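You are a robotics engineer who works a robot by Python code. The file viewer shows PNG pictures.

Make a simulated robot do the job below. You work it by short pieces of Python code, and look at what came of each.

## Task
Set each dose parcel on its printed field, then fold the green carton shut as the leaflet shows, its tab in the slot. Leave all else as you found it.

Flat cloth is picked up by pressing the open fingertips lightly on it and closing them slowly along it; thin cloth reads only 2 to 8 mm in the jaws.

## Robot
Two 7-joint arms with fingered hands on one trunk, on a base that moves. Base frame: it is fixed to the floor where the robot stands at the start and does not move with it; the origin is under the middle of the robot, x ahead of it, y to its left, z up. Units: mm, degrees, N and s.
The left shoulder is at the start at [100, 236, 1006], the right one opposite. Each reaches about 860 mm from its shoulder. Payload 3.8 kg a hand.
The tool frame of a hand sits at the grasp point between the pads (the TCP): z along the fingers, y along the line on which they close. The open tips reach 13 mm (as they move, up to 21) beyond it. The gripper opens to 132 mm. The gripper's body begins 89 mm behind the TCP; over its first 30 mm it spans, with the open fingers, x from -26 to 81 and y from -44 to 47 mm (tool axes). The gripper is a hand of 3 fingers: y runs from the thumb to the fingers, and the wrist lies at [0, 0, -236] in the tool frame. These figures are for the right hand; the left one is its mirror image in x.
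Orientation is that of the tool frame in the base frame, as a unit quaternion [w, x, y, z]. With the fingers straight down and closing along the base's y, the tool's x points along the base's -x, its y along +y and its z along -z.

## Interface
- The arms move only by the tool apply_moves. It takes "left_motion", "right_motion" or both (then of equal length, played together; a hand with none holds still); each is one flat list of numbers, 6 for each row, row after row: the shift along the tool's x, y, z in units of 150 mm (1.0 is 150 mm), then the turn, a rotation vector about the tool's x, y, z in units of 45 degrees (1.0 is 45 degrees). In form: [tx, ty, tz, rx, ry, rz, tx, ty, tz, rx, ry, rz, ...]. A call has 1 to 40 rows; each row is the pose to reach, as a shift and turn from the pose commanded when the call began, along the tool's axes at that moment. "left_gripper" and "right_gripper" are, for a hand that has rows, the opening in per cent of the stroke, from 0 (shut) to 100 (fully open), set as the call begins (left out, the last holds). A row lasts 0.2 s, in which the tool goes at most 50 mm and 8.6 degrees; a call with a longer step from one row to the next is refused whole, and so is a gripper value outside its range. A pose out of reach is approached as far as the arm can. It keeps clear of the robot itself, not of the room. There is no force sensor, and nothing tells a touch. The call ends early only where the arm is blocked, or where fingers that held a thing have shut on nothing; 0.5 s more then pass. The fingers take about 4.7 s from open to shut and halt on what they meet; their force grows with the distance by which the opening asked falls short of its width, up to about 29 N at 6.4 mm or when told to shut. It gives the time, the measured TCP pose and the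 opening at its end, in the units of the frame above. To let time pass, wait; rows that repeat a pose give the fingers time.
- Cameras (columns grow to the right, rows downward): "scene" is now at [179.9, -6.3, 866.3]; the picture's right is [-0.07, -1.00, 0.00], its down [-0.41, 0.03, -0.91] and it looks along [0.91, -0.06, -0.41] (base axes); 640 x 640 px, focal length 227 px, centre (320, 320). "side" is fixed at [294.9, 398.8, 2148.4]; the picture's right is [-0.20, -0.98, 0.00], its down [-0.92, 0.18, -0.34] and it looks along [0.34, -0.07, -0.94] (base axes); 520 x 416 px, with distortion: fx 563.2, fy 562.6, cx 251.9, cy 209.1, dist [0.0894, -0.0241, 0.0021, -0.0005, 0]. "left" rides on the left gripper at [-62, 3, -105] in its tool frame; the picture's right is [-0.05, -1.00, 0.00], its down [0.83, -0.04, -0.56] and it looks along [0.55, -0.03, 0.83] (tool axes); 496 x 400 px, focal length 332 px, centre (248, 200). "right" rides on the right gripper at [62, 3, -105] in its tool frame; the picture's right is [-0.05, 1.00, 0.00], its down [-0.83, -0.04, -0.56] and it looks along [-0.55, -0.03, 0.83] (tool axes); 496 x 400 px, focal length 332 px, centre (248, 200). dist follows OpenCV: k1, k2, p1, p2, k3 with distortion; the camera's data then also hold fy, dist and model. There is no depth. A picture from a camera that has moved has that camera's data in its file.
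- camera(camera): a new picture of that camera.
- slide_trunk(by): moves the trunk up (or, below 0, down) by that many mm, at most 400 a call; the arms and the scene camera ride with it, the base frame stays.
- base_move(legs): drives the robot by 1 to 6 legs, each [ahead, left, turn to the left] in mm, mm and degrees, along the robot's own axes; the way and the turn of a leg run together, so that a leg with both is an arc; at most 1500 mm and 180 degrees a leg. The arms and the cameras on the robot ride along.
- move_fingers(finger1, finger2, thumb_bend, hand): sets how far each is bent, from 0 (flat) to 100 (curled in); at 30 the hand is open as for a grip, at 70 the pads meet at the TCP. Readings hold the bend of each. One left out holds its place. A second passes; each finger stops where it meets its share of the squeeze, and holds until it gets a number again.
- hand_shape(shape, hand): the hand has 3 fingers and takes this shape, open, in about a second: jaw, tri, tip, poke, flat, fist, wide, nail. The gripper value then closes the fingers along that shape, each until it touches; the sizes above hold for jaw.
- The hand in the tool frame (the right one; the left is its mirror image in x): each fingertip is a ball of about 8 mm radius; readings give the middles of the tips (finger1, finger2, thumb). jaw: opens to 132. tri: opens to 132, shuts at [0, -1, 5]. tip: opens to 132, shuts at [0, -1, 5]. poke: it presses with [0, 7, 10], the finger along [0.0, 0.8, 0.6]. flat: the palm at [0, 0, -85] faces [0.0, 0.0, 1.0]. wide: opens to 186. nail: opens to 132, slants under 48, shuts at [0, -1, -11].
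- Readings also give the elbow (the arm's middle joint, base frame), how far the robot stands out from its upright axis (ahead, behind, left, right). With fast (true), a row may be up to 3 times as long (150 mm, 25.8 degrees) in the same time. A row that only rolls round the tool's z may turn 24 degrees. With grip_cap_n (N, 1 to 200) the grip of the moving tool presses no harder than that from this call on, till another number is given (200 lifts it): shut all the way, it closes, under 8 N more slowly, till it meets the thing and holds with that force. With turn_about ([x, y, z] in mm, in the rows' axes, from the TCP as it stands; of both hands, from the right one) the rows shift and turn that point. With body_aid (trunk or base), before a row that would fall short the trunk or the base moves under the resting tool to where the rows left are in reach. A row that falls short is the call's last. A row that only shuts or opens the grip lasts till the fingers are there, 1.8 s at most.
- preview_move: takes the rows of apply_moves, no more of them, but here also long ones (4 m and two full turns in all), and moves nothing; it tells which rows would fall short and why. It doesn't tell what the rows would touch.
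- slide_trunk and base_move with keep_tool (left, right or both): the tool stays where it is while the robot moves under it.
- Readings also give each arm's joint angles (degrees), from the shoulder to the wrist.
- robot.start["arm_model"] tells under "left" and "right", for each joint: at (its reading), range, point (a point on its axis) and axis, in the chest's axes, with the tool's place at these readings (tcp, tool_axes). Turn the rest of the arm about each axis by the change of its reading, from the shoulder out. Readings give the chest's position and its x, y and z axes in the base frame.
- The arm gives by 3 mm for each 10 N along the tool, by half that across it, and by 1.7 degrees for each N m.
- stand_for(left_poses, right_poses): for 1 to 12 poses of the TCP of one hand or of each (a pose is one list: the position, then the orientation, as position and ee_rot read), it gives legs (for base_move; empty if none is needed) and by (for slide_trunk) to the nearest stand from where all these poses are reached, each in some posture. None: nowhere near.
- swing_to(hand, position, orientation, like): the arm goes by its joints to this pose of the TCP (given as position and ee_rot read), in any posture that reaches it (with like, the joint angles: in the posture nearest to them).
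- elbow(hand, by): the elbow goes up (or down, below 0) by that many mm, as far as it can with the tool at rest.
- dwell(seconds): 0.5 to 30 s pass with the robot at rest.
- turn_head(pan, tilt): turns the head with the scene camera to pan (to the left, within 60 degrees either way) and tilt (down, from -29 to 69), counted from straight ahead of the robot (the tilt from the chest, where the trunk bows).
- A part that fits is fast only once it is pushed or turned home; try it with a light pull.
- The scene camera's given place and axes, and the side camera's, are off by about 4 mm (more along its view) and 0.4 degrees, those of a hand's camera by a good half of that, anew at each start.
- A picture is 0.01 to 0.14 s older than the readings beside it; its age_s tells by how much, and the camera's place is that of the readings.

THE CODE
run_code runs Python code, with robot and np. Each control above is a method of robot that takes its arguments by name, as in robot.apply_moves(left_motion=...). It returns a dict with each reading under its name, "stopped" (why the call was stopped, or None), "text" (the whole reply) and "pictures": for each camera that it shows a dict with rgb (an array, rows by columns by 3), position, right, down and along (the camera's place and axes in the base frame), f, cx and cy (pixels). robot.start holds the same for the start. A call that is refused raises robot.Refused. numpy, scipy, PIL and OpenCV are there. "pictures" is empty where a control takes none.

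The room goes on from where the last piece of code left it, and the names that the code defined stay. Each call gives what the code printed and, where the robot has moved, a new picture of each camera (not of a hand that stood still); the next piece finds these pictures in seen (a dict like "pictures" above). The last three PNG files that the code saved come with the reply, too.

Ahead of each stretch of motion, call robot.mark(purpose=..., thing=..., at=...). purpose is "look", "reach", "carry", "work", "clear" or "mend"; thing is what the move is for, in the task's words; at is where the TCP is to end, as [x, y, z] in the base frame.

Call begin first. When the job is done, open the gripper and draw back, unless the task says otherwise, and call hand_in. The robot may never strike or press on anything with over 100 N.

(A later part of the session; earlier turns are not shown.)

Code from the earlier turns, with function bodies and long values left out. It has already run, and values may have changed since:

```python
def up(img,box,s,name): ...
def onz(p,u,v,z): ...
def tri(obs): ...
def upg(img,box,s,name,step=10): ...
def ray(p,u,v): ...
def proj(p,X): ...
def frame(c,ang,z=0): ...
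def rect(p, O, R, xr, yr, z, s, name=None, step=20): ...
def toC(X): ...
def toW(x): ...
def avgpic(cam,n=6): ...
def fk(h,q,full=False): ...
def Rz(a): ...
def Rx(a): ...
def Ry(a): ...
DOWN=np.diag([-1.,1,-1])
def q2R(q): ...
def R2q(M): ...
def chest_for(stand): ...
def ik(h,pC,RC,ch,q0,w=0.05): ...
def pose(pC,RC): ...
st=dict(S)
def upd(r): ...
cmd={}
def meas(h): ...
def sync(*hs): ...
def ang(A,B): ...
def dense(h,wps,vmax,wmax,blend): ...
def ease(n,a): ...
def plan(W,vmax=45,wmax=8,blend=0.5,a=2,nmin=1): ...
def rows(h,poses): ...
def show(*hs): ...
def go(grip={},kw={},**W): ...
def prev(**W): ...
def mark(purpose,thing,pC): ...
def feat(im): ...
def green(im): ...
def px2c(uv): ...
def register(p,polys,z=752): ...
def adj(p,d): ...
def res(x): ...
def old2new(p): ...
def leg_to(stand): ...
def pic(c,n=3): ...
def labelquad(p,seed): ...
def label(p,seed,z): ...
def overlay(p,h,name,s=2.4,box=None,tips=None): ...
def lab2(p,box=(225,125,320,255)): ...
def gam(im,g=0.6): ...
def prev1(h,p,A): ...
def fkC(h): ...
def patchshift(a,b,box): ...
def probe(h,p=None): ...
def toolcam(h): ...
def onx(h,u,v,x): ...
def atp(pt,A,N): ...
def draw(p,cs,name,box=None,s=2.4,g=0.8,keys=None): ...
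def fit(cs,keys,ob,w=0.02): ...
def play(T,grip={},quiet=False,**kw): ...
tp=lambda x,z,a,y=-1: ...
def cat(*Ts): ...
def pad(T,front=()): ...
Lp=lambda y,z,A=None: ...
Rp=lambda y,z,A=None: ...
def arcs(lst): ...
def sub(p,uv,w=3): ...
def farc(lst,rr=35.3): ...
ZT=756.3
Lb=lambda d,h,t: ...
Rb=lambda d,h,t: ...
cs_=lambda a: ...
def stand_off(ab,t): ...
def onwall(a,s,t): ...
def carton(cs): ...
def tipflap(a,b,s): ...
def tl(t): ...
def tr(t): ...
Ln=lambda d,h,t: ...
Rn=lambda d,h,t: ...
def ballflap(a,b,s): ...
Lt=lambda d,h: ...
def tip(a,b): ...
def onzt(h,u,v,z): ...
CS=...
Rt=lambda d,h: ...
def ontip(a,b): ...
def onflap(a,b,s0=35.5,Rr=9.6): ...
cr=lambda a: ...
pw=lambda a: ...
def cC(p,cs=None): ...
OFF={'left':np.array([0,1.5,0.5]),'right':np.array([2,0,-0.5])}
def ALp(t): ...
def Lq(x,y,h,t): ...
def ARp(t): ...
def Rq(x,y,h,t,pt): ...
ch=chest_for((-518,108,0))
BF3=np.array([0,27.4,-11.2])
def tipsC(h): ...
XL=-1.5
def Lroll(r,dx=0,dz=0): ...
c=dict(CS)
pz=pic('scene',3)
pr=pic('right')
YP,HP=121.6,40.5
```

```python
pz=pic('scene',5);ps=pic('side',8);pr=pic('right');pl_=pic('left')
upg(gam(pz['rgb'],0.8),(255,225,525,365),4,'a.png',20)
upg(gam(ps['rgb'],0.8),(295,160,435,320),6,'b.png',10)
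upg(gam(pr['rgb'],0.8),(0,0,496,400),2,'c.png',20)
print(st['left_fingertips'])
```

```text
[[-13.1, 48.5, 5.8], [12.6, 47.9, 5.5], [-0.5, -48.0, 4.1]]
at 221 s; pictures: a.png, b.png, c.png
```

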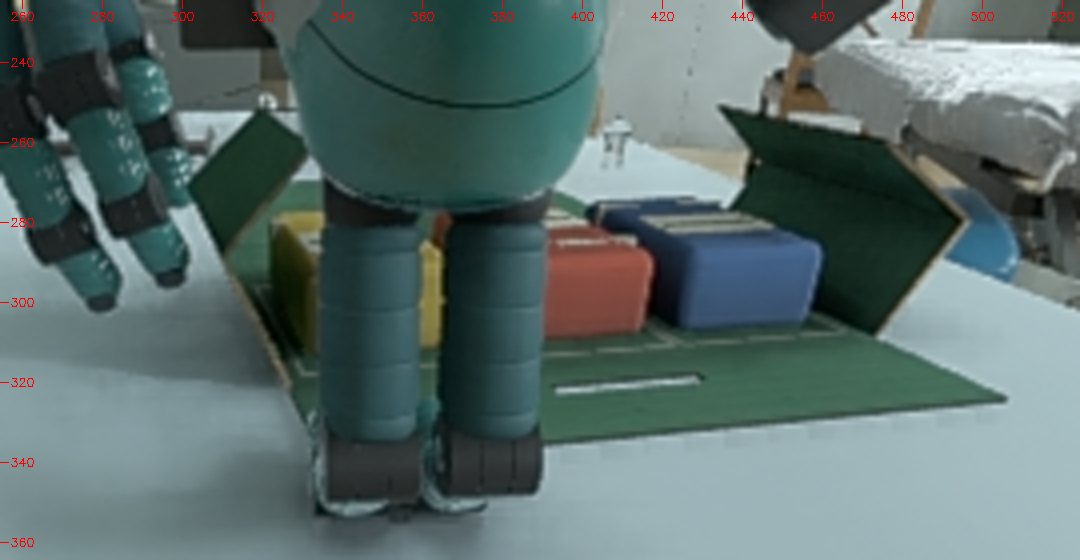

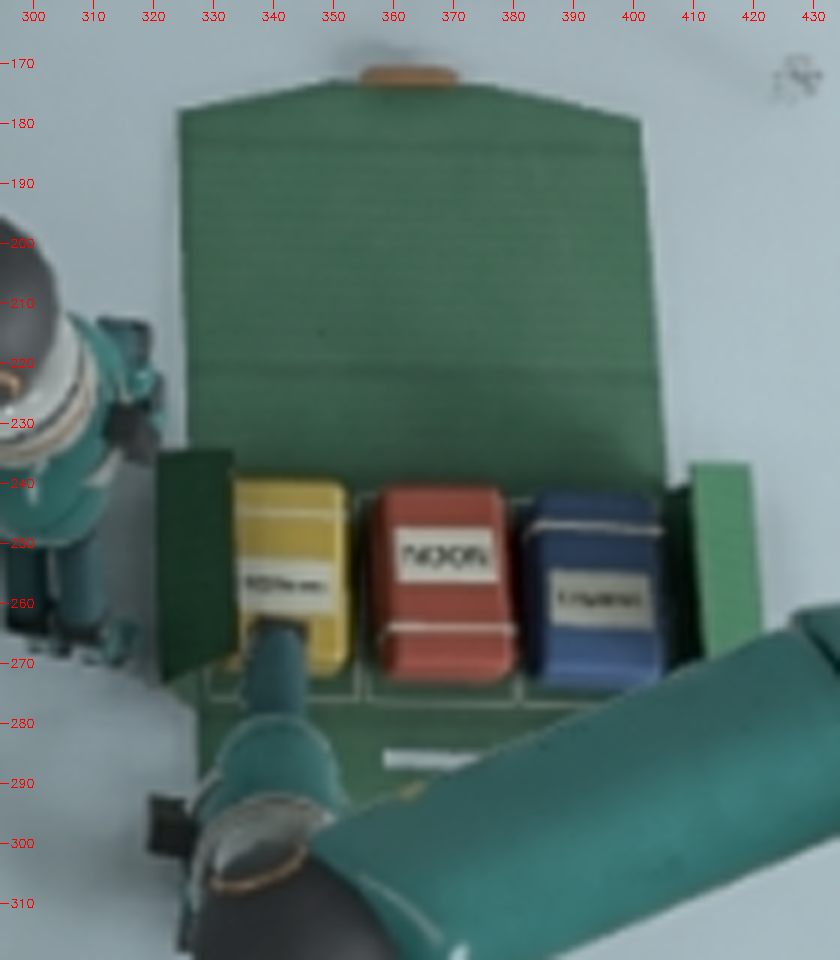

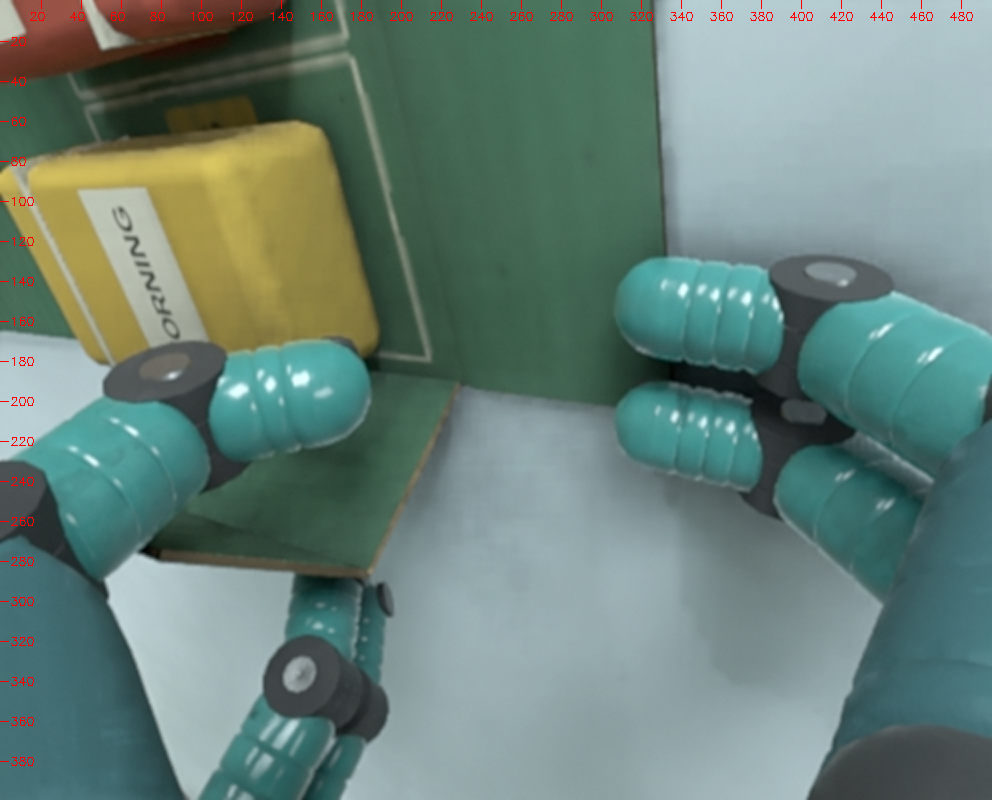

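```python
ob=[(pz,'wr',0,(474,308)),(pz,'fw',1,(506,324)),(pz,'wl',0,(326.5,320.5)),(pz,'wr',1,(495.5,279)),(pz,'wl',1,(310,288.5)),(pz,'wl',2,(301.5,271.5)),(pz,'fl',2,(319.5,251.5)),(pz,'fr',2,(434.5,251)),(pz,'fr',1,(476,259.5)),
(ps,'flap',4,(324,178)),(ps,'flap',1,(401,179.5)),(pr,'wl',0,(229,191)),(pr,'wl',1,(184,287)),(pl_,'wl',3,(322,156)),(pl_,'wl',2,(332,201))]
CS=fit(CS,['x','y','yaw','wl','fl','wr','fr'],ob);print(tip(CS['wl'],CS['fl']),tip(CS['wr'],CS['fr']))
draw(pr,CS,'a.png',None,2.0);draw(pl_,CS,'b.png',None,2.0)
def AF(t,cs=None): return Rz((cs or CS)['yaw'])@Rx(t)@DOWN
JP=np.array([0,-0.5,4.5])
def Lf(s,t,cs=None):
    q=cr(CS['wl'])+s*cs_(CS['wl']+CS['fl']);return atp(cC((0,101.5+q[0],q[1]),cs)-OFF['left'],AF(t,cs),JP)
for t in(20,26,32):
    print(t,prev1('left',*Lf(20,t))[0],np.round(ik('left',*Lf(20,t),ch,st['left_joint angles'])[0]))
    P_=Lf(60,t);print(t,prev1('left',*P_)[0],np.round(ik('left',*P_,ch,st['left_joint angles'])[0]))
```

```text
{'x': -26.2, 'y': -19.1, 'yaw': 7.0, 'flap': 0, 'tab': 94.8, 'wr': 58.3, 'fr': 83.7, 'wl': 63.5, 'fl': 74.2, 'roll': 0} rms 1.19
[-8.  69.8] [-6.2 65.5]
20 every row is in reach [129.  25. -82.  80. -82. 106.  -1.]
20 every row is in reach [132.  20. -80.  72. -81. 108.  -3.]
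26 every row is in reach [130.  21. -84.  74. -82. 110.  -2.]
26 every row is in reach [133.  15. -82.  65. -81. 113.  -5.]
32 every row is in reach [131.  16. -87.  68. -81. 114.  -5.]
32 every row is in reach [137.  11. -90.  58. -77. 114.  -9.]
at 221 s; pictures: scene, side, a.png, b.png
```

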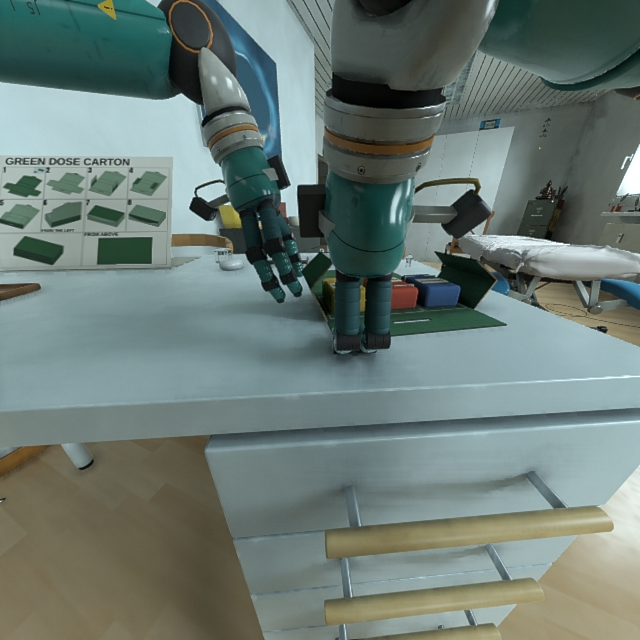

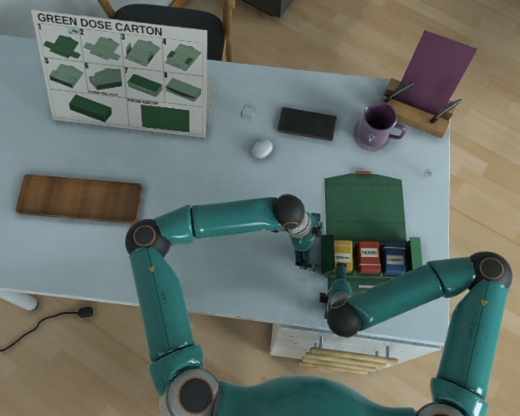

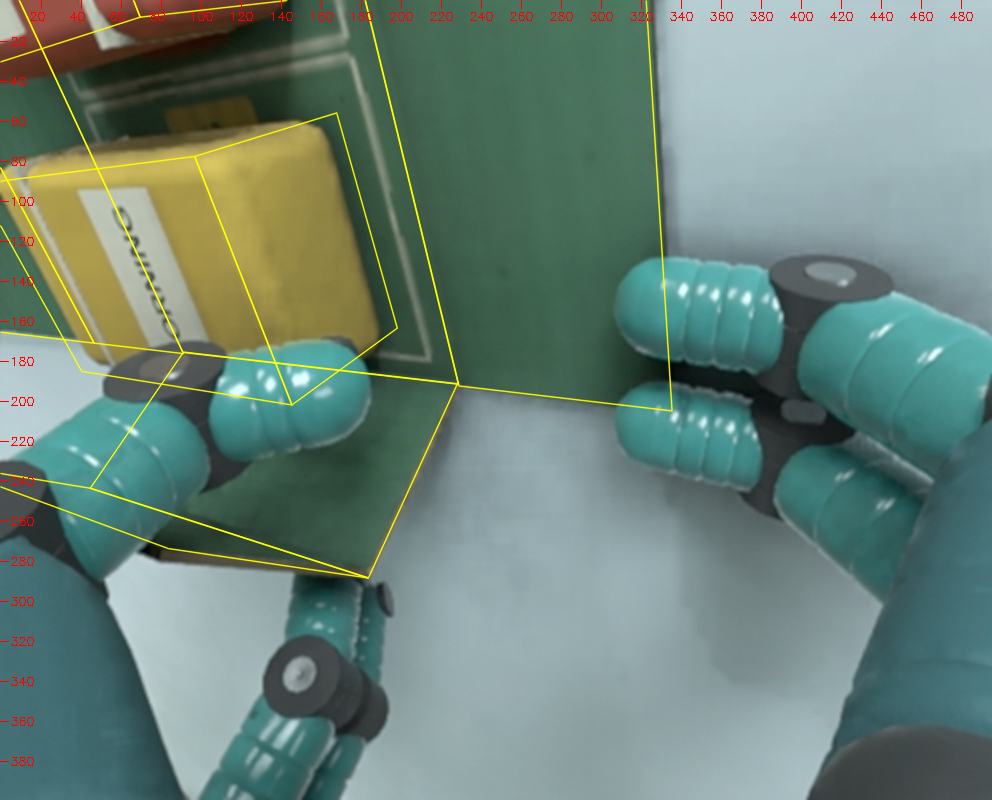

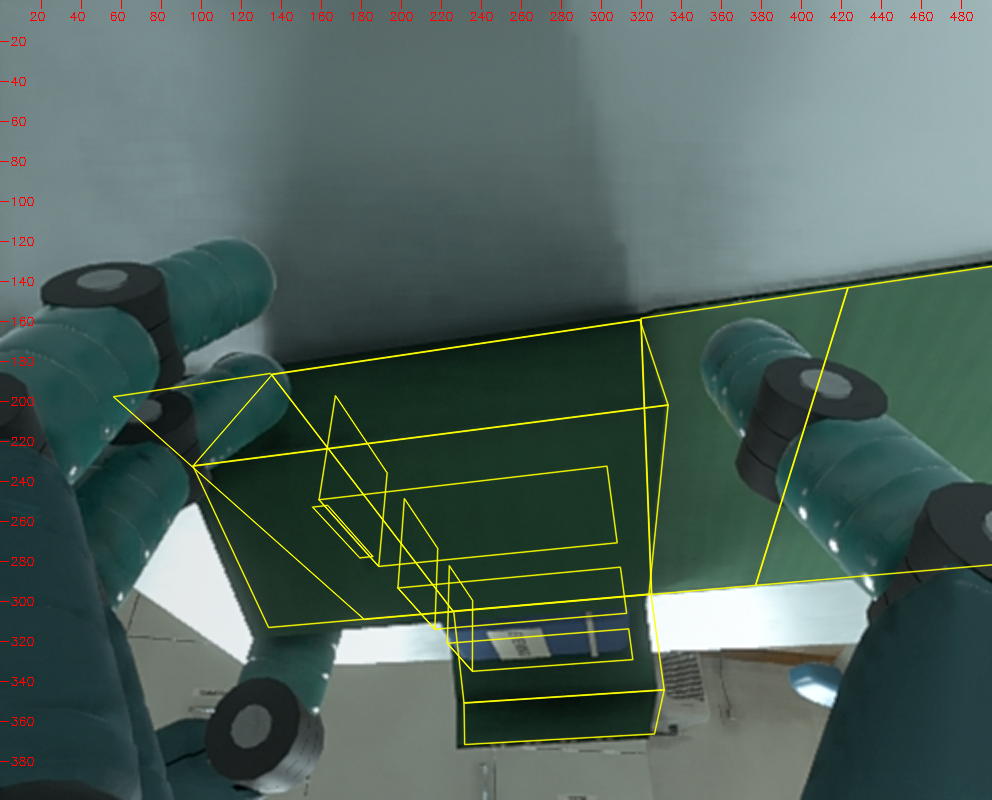

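```python
CS.update(wl=63,fl=72,wr=60,fr=81)
TI=27
mark('mend','left side flap of the green carton',Lf(58,TI)[0])
upd(robot.hand_shape(shape='jaw',hand='left'))
p0,A0=cmd['left']
W=[(p0+[2,14,35],Rz(-10)@A0),(np.array([-30,112,862.]),Rx(2)@Rz(48)@DOWN),(np.array([-35,75,858.]),Rz(7)@Rx(20)@Rz(8)@DOWN),Lf(58,TI)]
T=plan({'left':W},vmax=12,wmax=6,blend=0.8)
pr0,Ar0=cmd['right']
T['right']=plan({'right':[(pr0+[0,0,7],Ar0)]},vmax=2)['right']
T=pad(T);print(len(T['left']))
play(T,grip={'left':18})
print(st['left_fingertips'],st['right_fingertips'])
pr=pic('right');pl_=pic('left');draw(pr,CS,'a.png',None,2.0,keys=['wl','fl','fw','slot']);draw(pl_,CS,'b.png',None,2.0,keys=['wl','fl','fw','topY'])
```

```text
19
left pos [-35.9  58.7 842.7] err [ 0.  -0.1 -0.3] ang 0.1 gap 22.7 q [142.1, 14.7, -97.8, 64.7, -67.5, 104.1, -8.9]
right pos [-108.4   56.2  780.3] err [1.1 0.7 1.5] ang 0.4 gap 39.5 q [117.6, 46.8, -81.7, 140.3, 60.9, -99.4, -59.1]
[[-13.1, 19.5, 4.4], [12.2, 20.2, 5.0], [-0.3, -20.7, 4.5]] [[11.8, 28.1, -11.5], [-11.8, 28.0, -10.1], [0.1, -29.2, -11.9]]
at 226 s; pictures: scene, right, left, side, a.png, b.png
```

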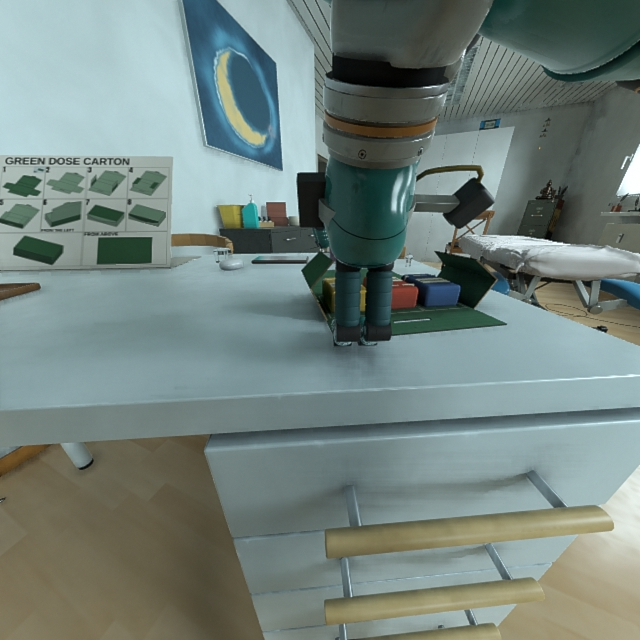

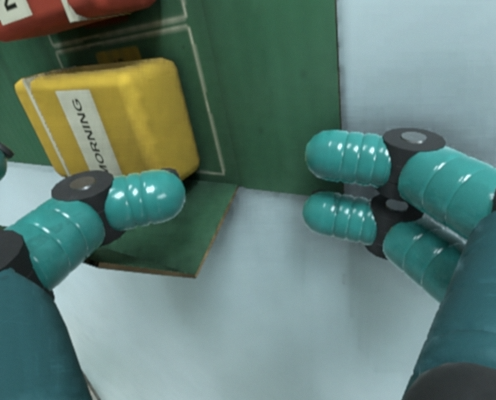

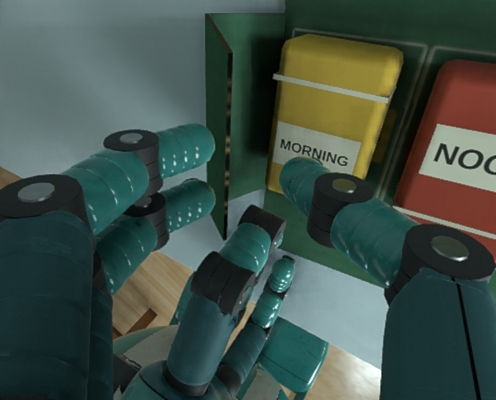

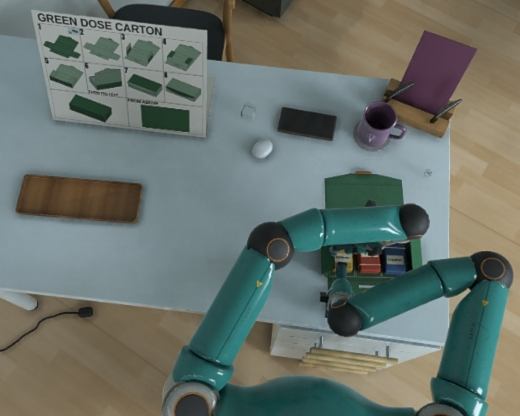

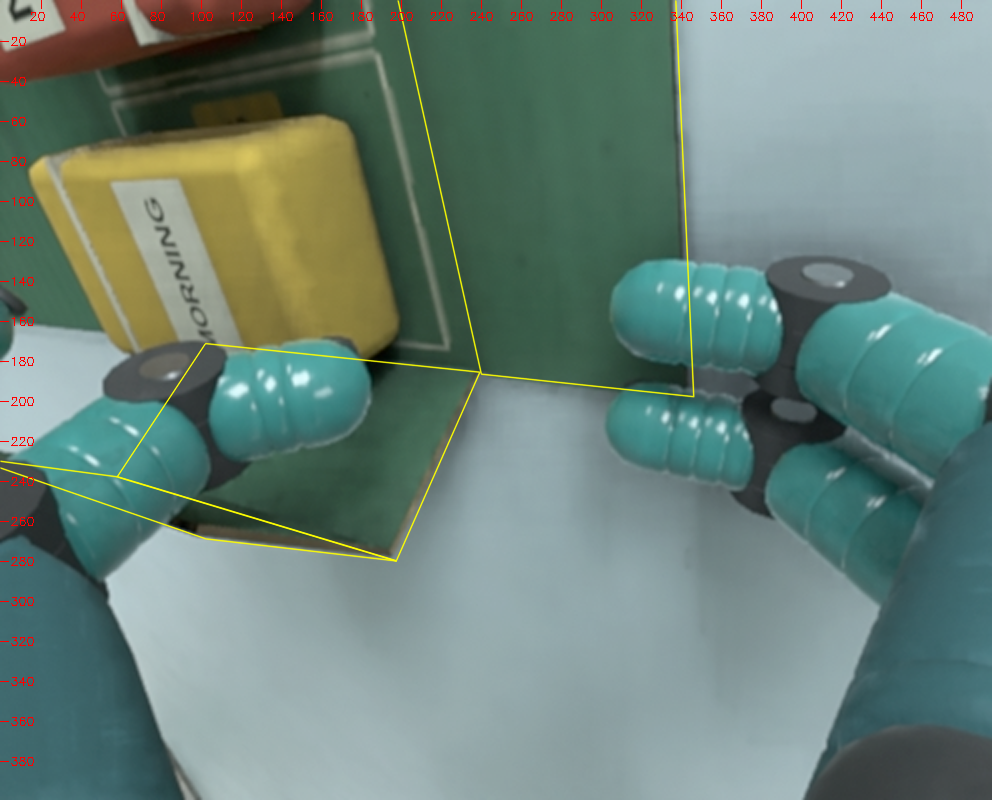

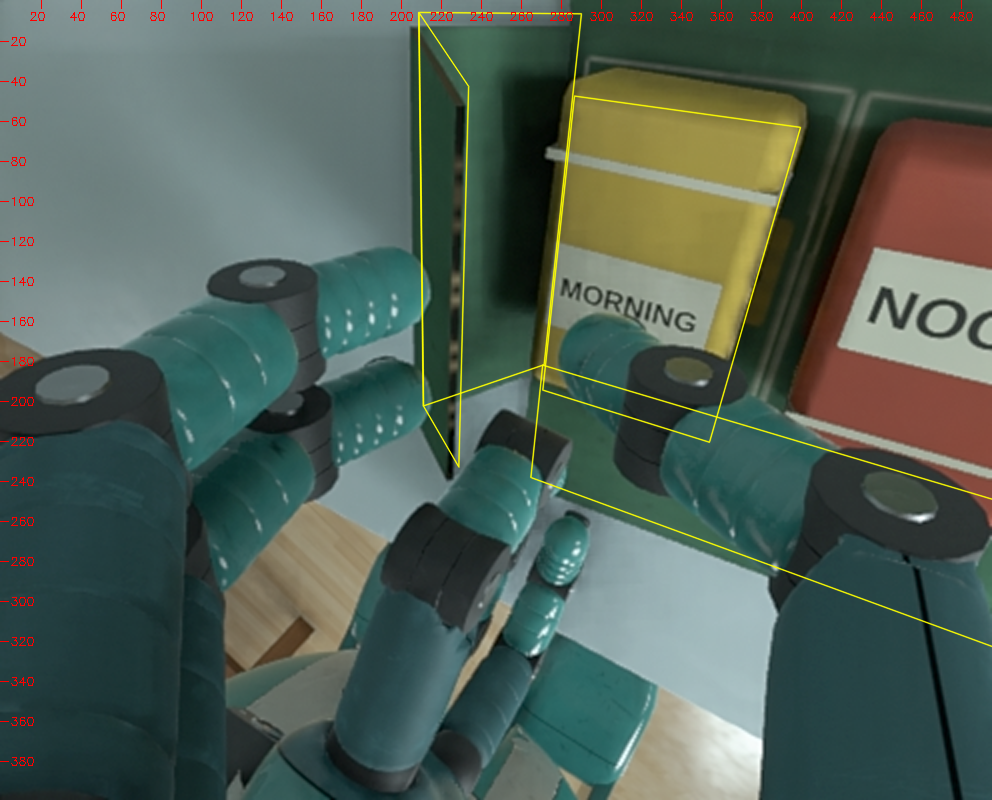

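```python
def Lf(s,t,cs=None,dx=-2,dy=0.7):
    q=cr(CS['wl'])+s*cs_(CS['wl']+CS['fl']);return atp(cC((dx,101.5+dy+q[0],q[1]),cs)-OFF['left'],AF(t,cs),JP)
mark('reach','left side flap of the green carton',Lf(20,TI)[0])
play(plan({'left':[Lf(20,TI)]},vmax=8),grip={'left':12},quiet=True)
play({'left':[cmd['left']]*2},grip={'left':0},grip_cap_n=15)
print(st['left_fingertips'],st['left_bend'])
pl_=pic('left');draw(pl_,CS,'b.png',None,2.0,keys=['wl','fl','fw','topY'])
```

```text
left pos [-41.8  86.  816.3] err [-0.5  0.1  0.2] ang 0.1 gap 0.7 q [139.9, 19.7, -98.9, 74.0, -69.1, 100.4, -5.1]
[[-12.2, 7.3, 5.1], [12.1, 6.9, 4.9], [0.5, -7.6, 3.0]] [70.0, 70.0, 70.0]
at 229 s; pictures: scene, left, side, b.png
```

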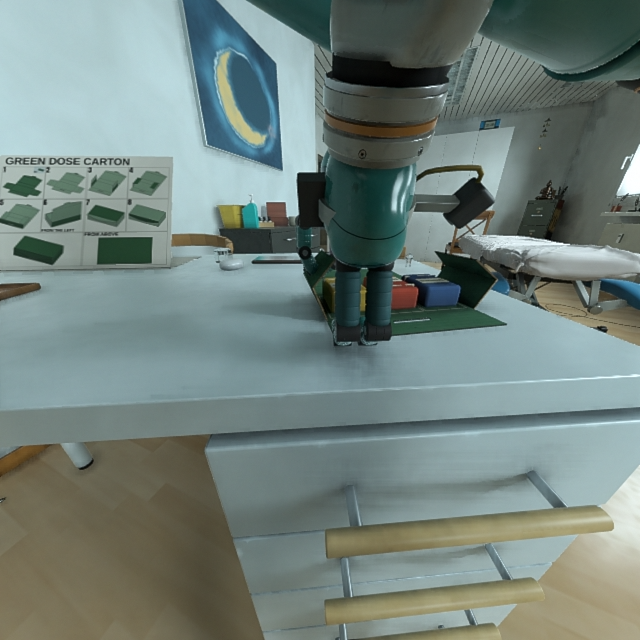

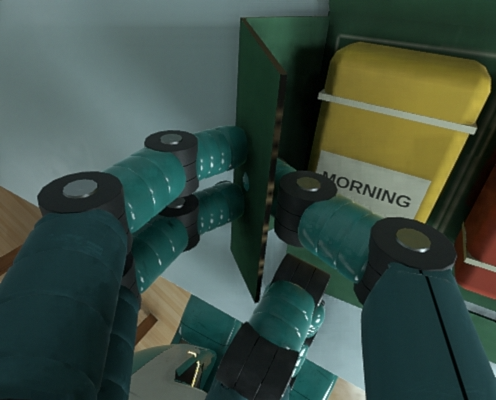

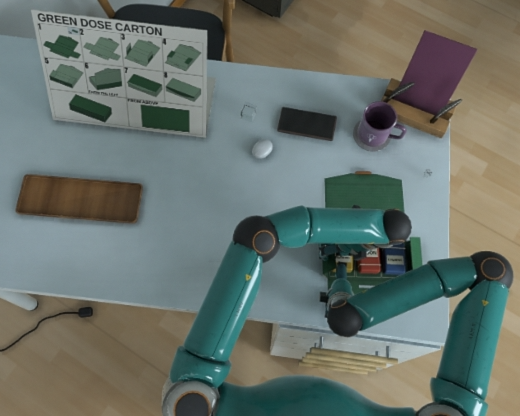

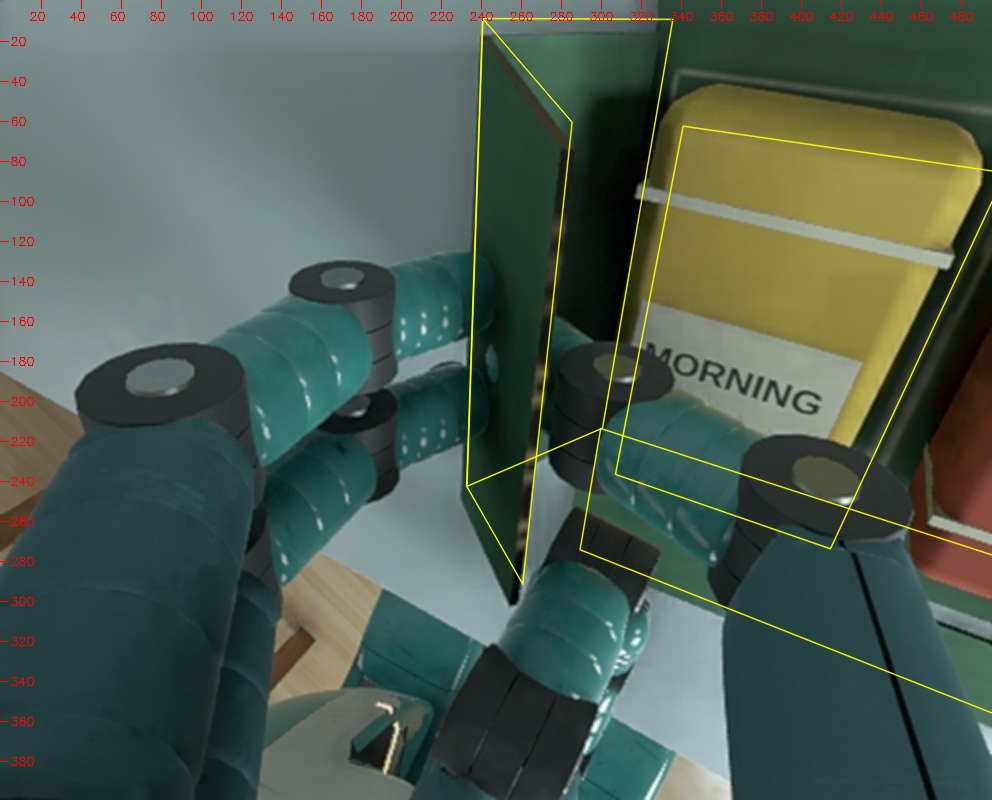

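```python
G0=cmd['left'];CS0=dict(CS)
def Lcar(x,y,yaw,r):
    # left pose that carries the carton to this pose, rolled by r about its right edge
    M0=Rz(CS0['yaw']);o0=cC((0,-102,0),CS0);c=dict(x=x,y=y,yaw=yaw);M1=Rz(yaw)@Rx(r);o1=cC((0,-102,0),c)
    return (o1+M1@M0.T@(G0[0]-o0), Rz(yaw)@Rx(0.5*r)@M0.T@G0[1])
mark('work','front wall of the green carton',Lcar(-21,-9,-1.7,8)[0])
play(plan({'left':[Lcar(-21,-9,-1.7,0.8),Lcar(-21,-9,-1.7,4),Lcar(-21,-9,-1.7,8)]},vmax=6,wmax=2,blend=0.3))
CS.update(x=-23,y=-9,yaw=-1.7);c=dict(CS);c.update(roll=8)
pz=pic('scene',1);draw(pz,c,'a.png',(255,215,515,365),4,keys=['wl','fl','fw','wr','fr'])
pr=pic('right',1);draw(pr,c,'b.png',None,2.0,keys=['fw','slot','base'])
```

```text
left pos [-19.9  86.2 845.3] err [ 0.4 -0.6  0.8] ang 0.3 gap 1.3 q [144.4, 16.5, -102.8, 68.3, -68.6, 102.8, -17.7]
at 232 s; pictures: scene, left, side, a.png, b.png
```

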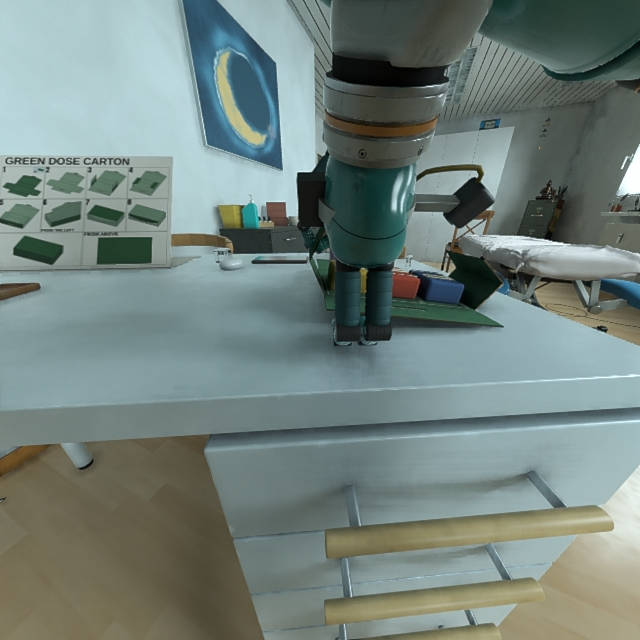

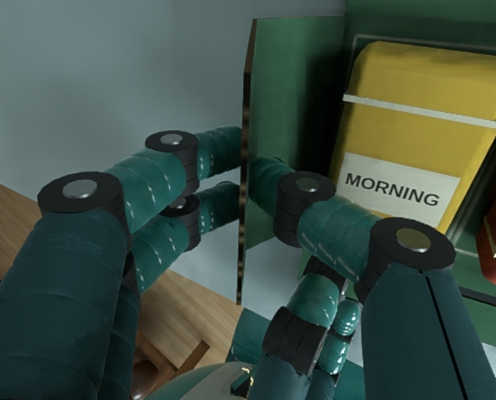

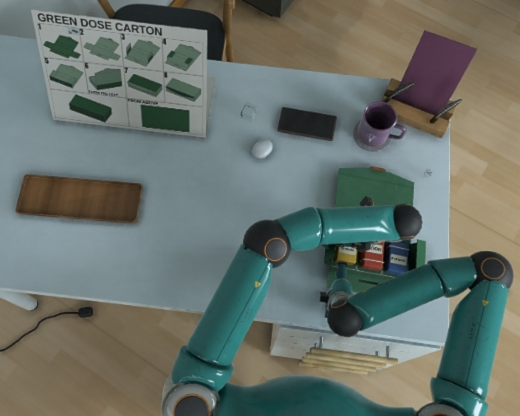

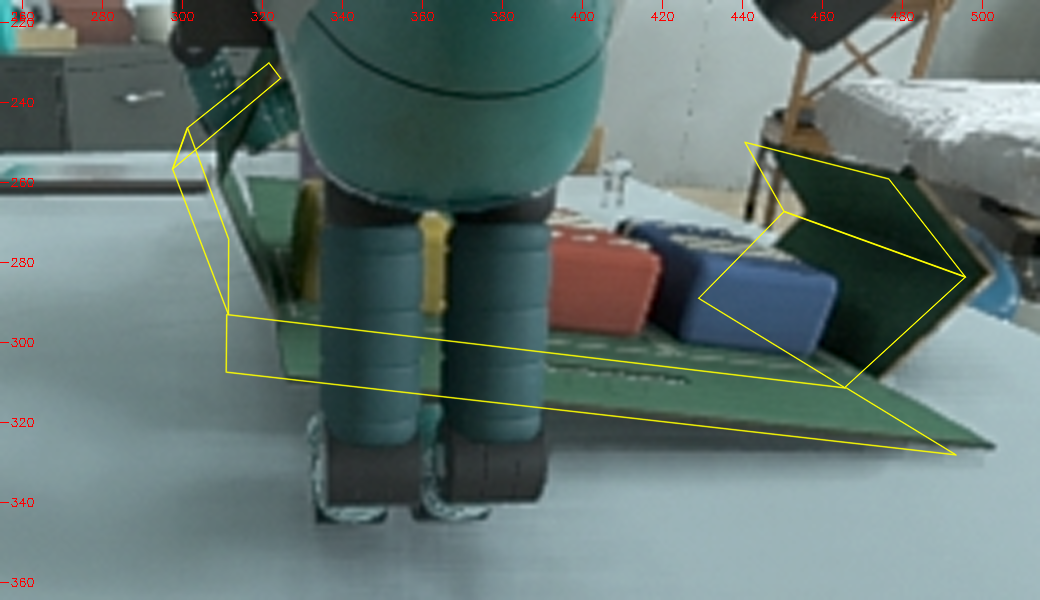

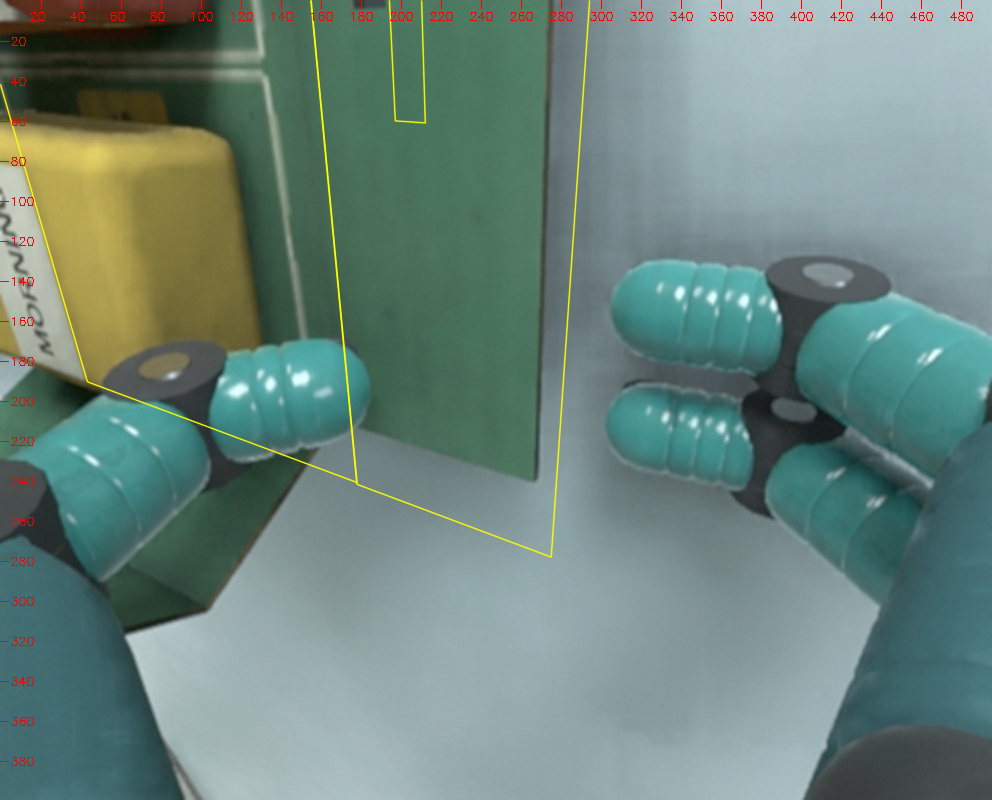

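```python
c.update(y=-20)
c=fit(c,['x','y','yaw','roll'],[(pz,'fw',1,(503,326)),(pz,'wr',0,(474,308.5)),(pz,'fw',2,(325.5,309)),(pr,'fw',2,(268,239.5)),(pr,'slot',2,(192,1))])
E=carton(c)['fw'];print(E)
yy=np.array([39.,63.]);ex=np.interp(yy,E[1:3,1],E[1:3,0]);ez=np.interp(yy,E[1:3,1],E[1:3,2])-ZT;print(ex,ez)
print('ball now',cmd['right'][0]+OFF['right']+cmd['right'][1]@BF3-[0,0,ZT])
```

```text
{'x': -17.4, 'y': -24.1, 'yaw': -0.5, 'flap': 0, 'tab': 94.8, 'wr': 60, 'fr': 81, 'wl': 63, 'fl': 72, 'roll': 7.4} rms 0.92
[[ -69.3 -124.8  757.3]
 [-118.3 -124.4  757.3]
 [-116.5   77.9  783.6]
 [ -67.5   77.5  783.6]]
[-116.9 -116.6] [22.2 25.3]
ball now [-136.9   56.3   18. ]
at 232 s; pictures: none, as the robot has not moved
```

```python
CS.update(x=-17.4,y=-24.1,yaw=-0.5)
YF=73
P_=Rq(-95.5,YF,12.5,30,BF3)
mark('work','front wall of the green carton',P_[0])
play(plan({'right':[Rq(-112,YF+2,12.5,30,BF3),P_]},vmax=6,blend=0.4),quiet=True)
p0,A0=cmd['left']
play(plan({'left':[(p0+[0,-1,-12],Rx(-2)@A0),(p0+[0,-3.5,-26],Rx(-4)@A0)]},vmax=5,blend=0.4))
c=dict(CS);c.update(fw=24)
pz=pic('scene',1);draw(pz,c,'a.png',(255,215,515,365),4,keys=['wl','fl','fw','wr','fr'])
pr=pic('right',1);draw(pr,c,'b.png',None,2.0,keys=['fw','slot','base'])
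```

```text
left pos [-20.8  83.1 821.6] err [-0.5 -0.1  3.1] ang 0.4 gap 0.3 q [142.1, 18.2, -102.3, 71.1, -69.8, 98.3, -16.0]
at 236 s; pictures: scene, right, left, side, a.png, b.png
```

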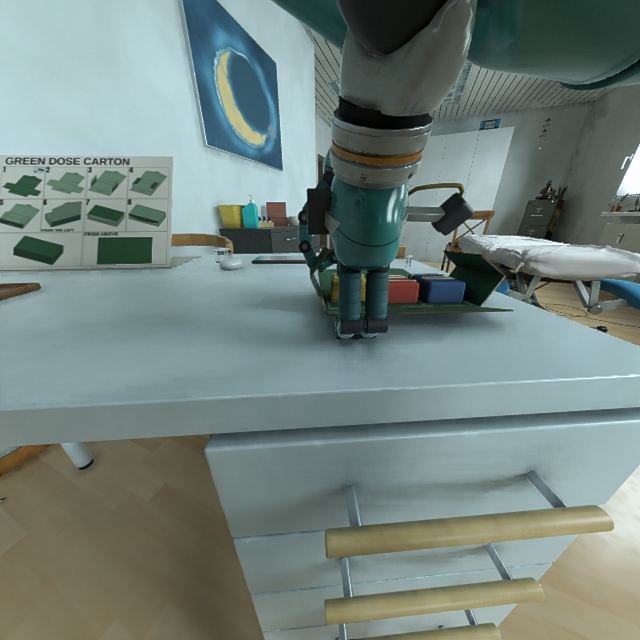

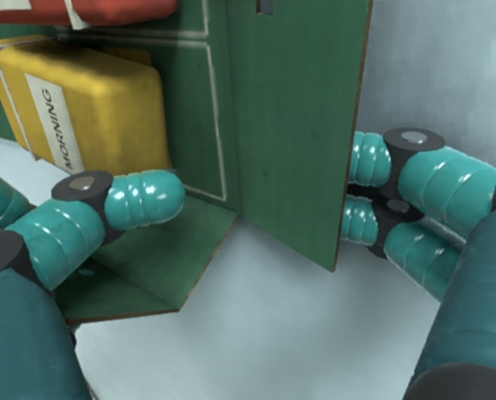

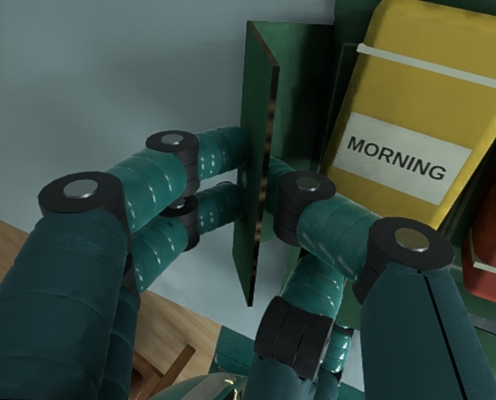

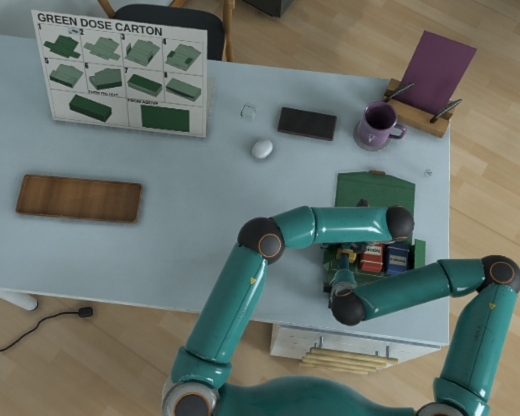

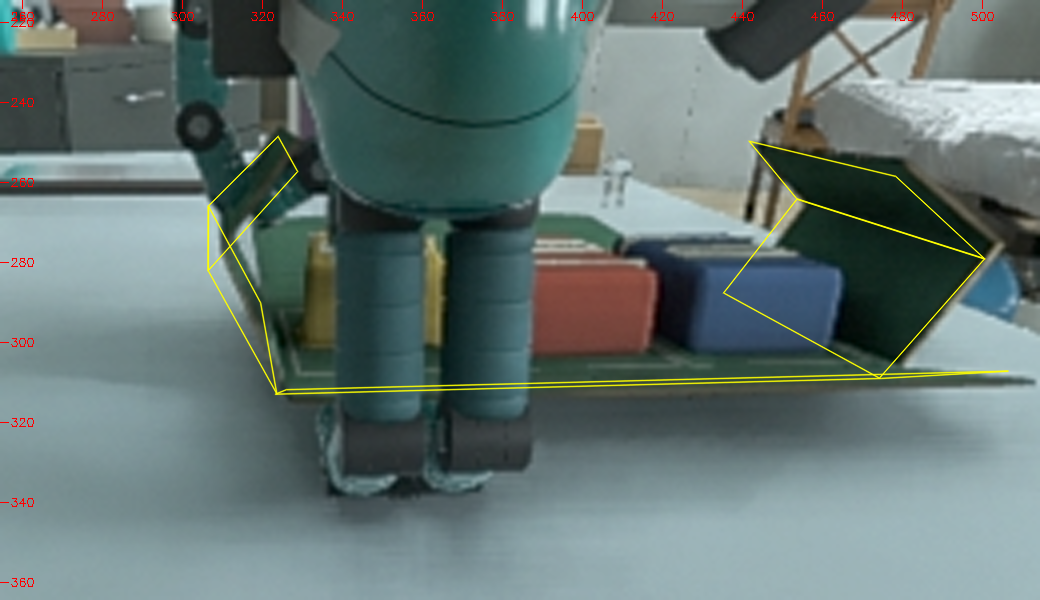

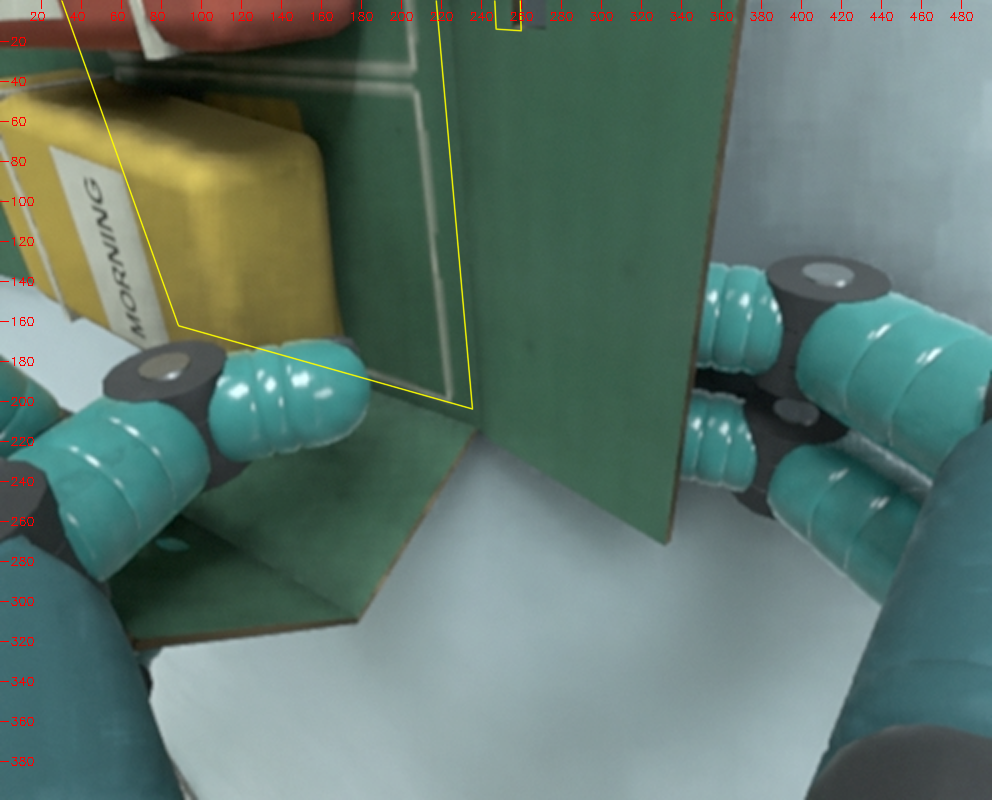

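```python
pz=pic('scene',3);ps=pic('side',5);pr=pic('right');pl_=pic('left')
c=dict(CS);c.update(fw=18,pitch=2)
ob=[(pr,'fw',3,(237,215)),(pr,'fw',2,(333,271)),(pr,'slot',3,(256,14)),(pr,'wl',1,(178,309)),(pr,'fl',1,(67,322)),(pz,'fw',1,(513,309.7)),(pz,'wr',0,(479,306)),(pz,'wr',1,(505,275.5)),(pl_,'wl',3,(333,24)),(pl_,'wl',2,(249,21)),(pl_,'fl',2,(277,66)),(pl_,'fl',1,(251,305))]
c=fit(c,['x','y','z','yaw','roll','pitch','fw','wl','fl'],ob)
draw(pr,c,'a.png',None,2.0,keys=['fw','base','topY','frontY']);draw(pl_,c,'b.png',None,2.0,keys=['wl','fl','base','topY'])
upg(gam(ps['rgb'],0.8),(310,220,430,300),8,'c.png',10)
```

```text
{'x': -22.6, 'y': -24.4, 'yaw': -0.3, 'flap': 0, 'tab': 94.8, 'wr': 60, 'fr': 81, 'wl': 67.6, 'fl': 59.7, 'roll': 0.2, 'fw': 14.3, 'pitch': 3.0, 'z': 760.8} rms 1.25
at 236 s; pictures: a.png, b.png, c.png
```

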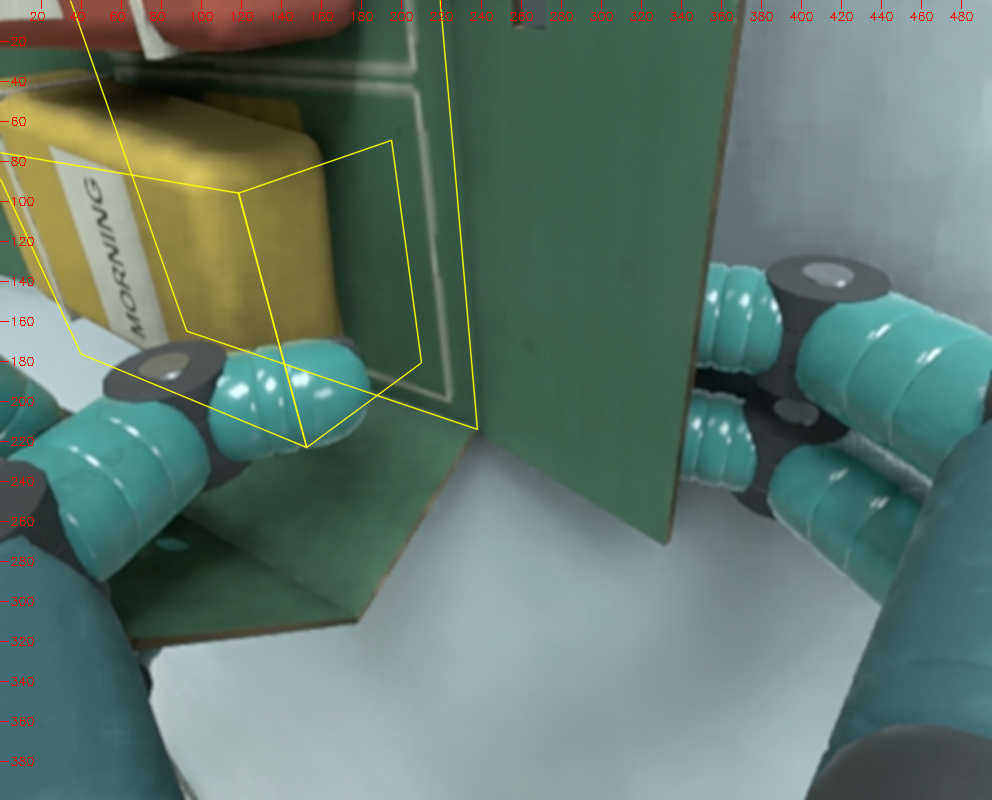

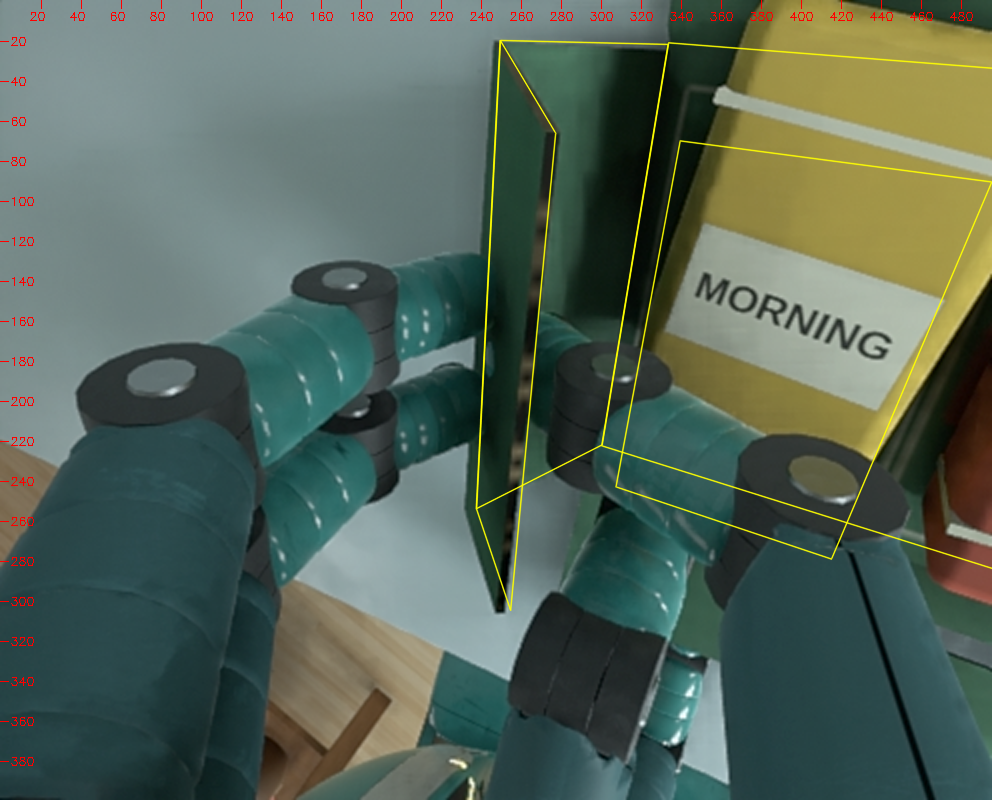

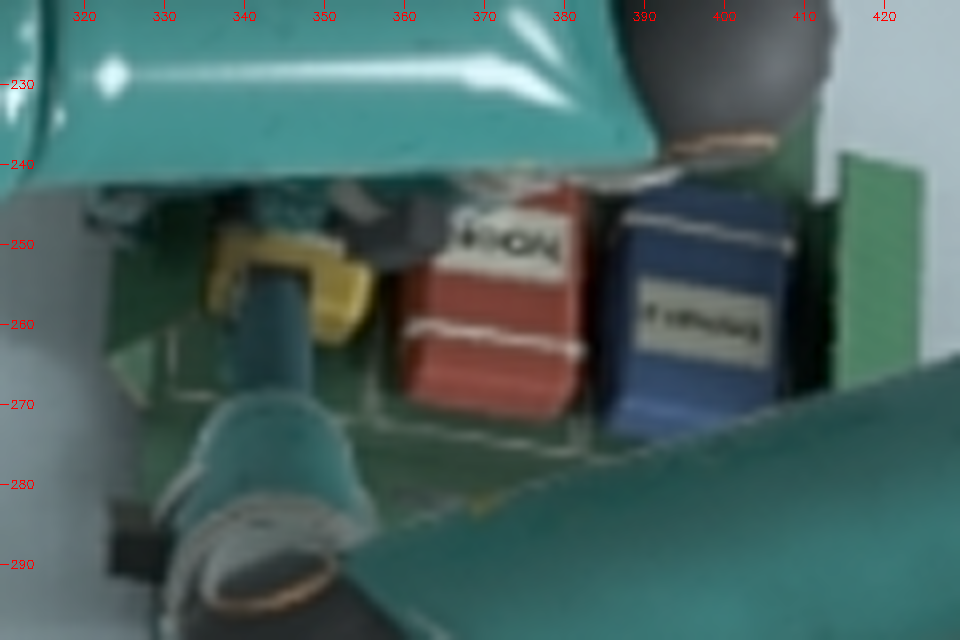

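```python
p0,A0=cmd['left']
mark('reach','left side flap of the green carton',p0+[28,1,-2.5])
play({'left':[cmd['left']]},grip={'left':10},quiet=True)
play(plan({'left':[(p0+[28,1,-2.5],A0)]},vmax=9),quiet=True)
play({'left':[cmd['left']]},grip={'left':0},grip_cap_n=15)
pz=pic('scene',2);pr=pic('right',2)
draw(pz,c,'a.png',(255,215,525,365),4,keys=['wl','fl','fw','wr','fr'])
draw(pr,c,'b.png',None,2.0,keys=['fw','base','wl'])
```

```text
left pos [  7.   84.2 815.8] err [-0.7 -0.1 -0.2] ang 0.2 gap 1.2 q [140.5, 16.3, -103.1, 63.4, -71.4, 98.9, -21.6]
at 240 s; pictures: scene, left, side, a.png, b.png
```

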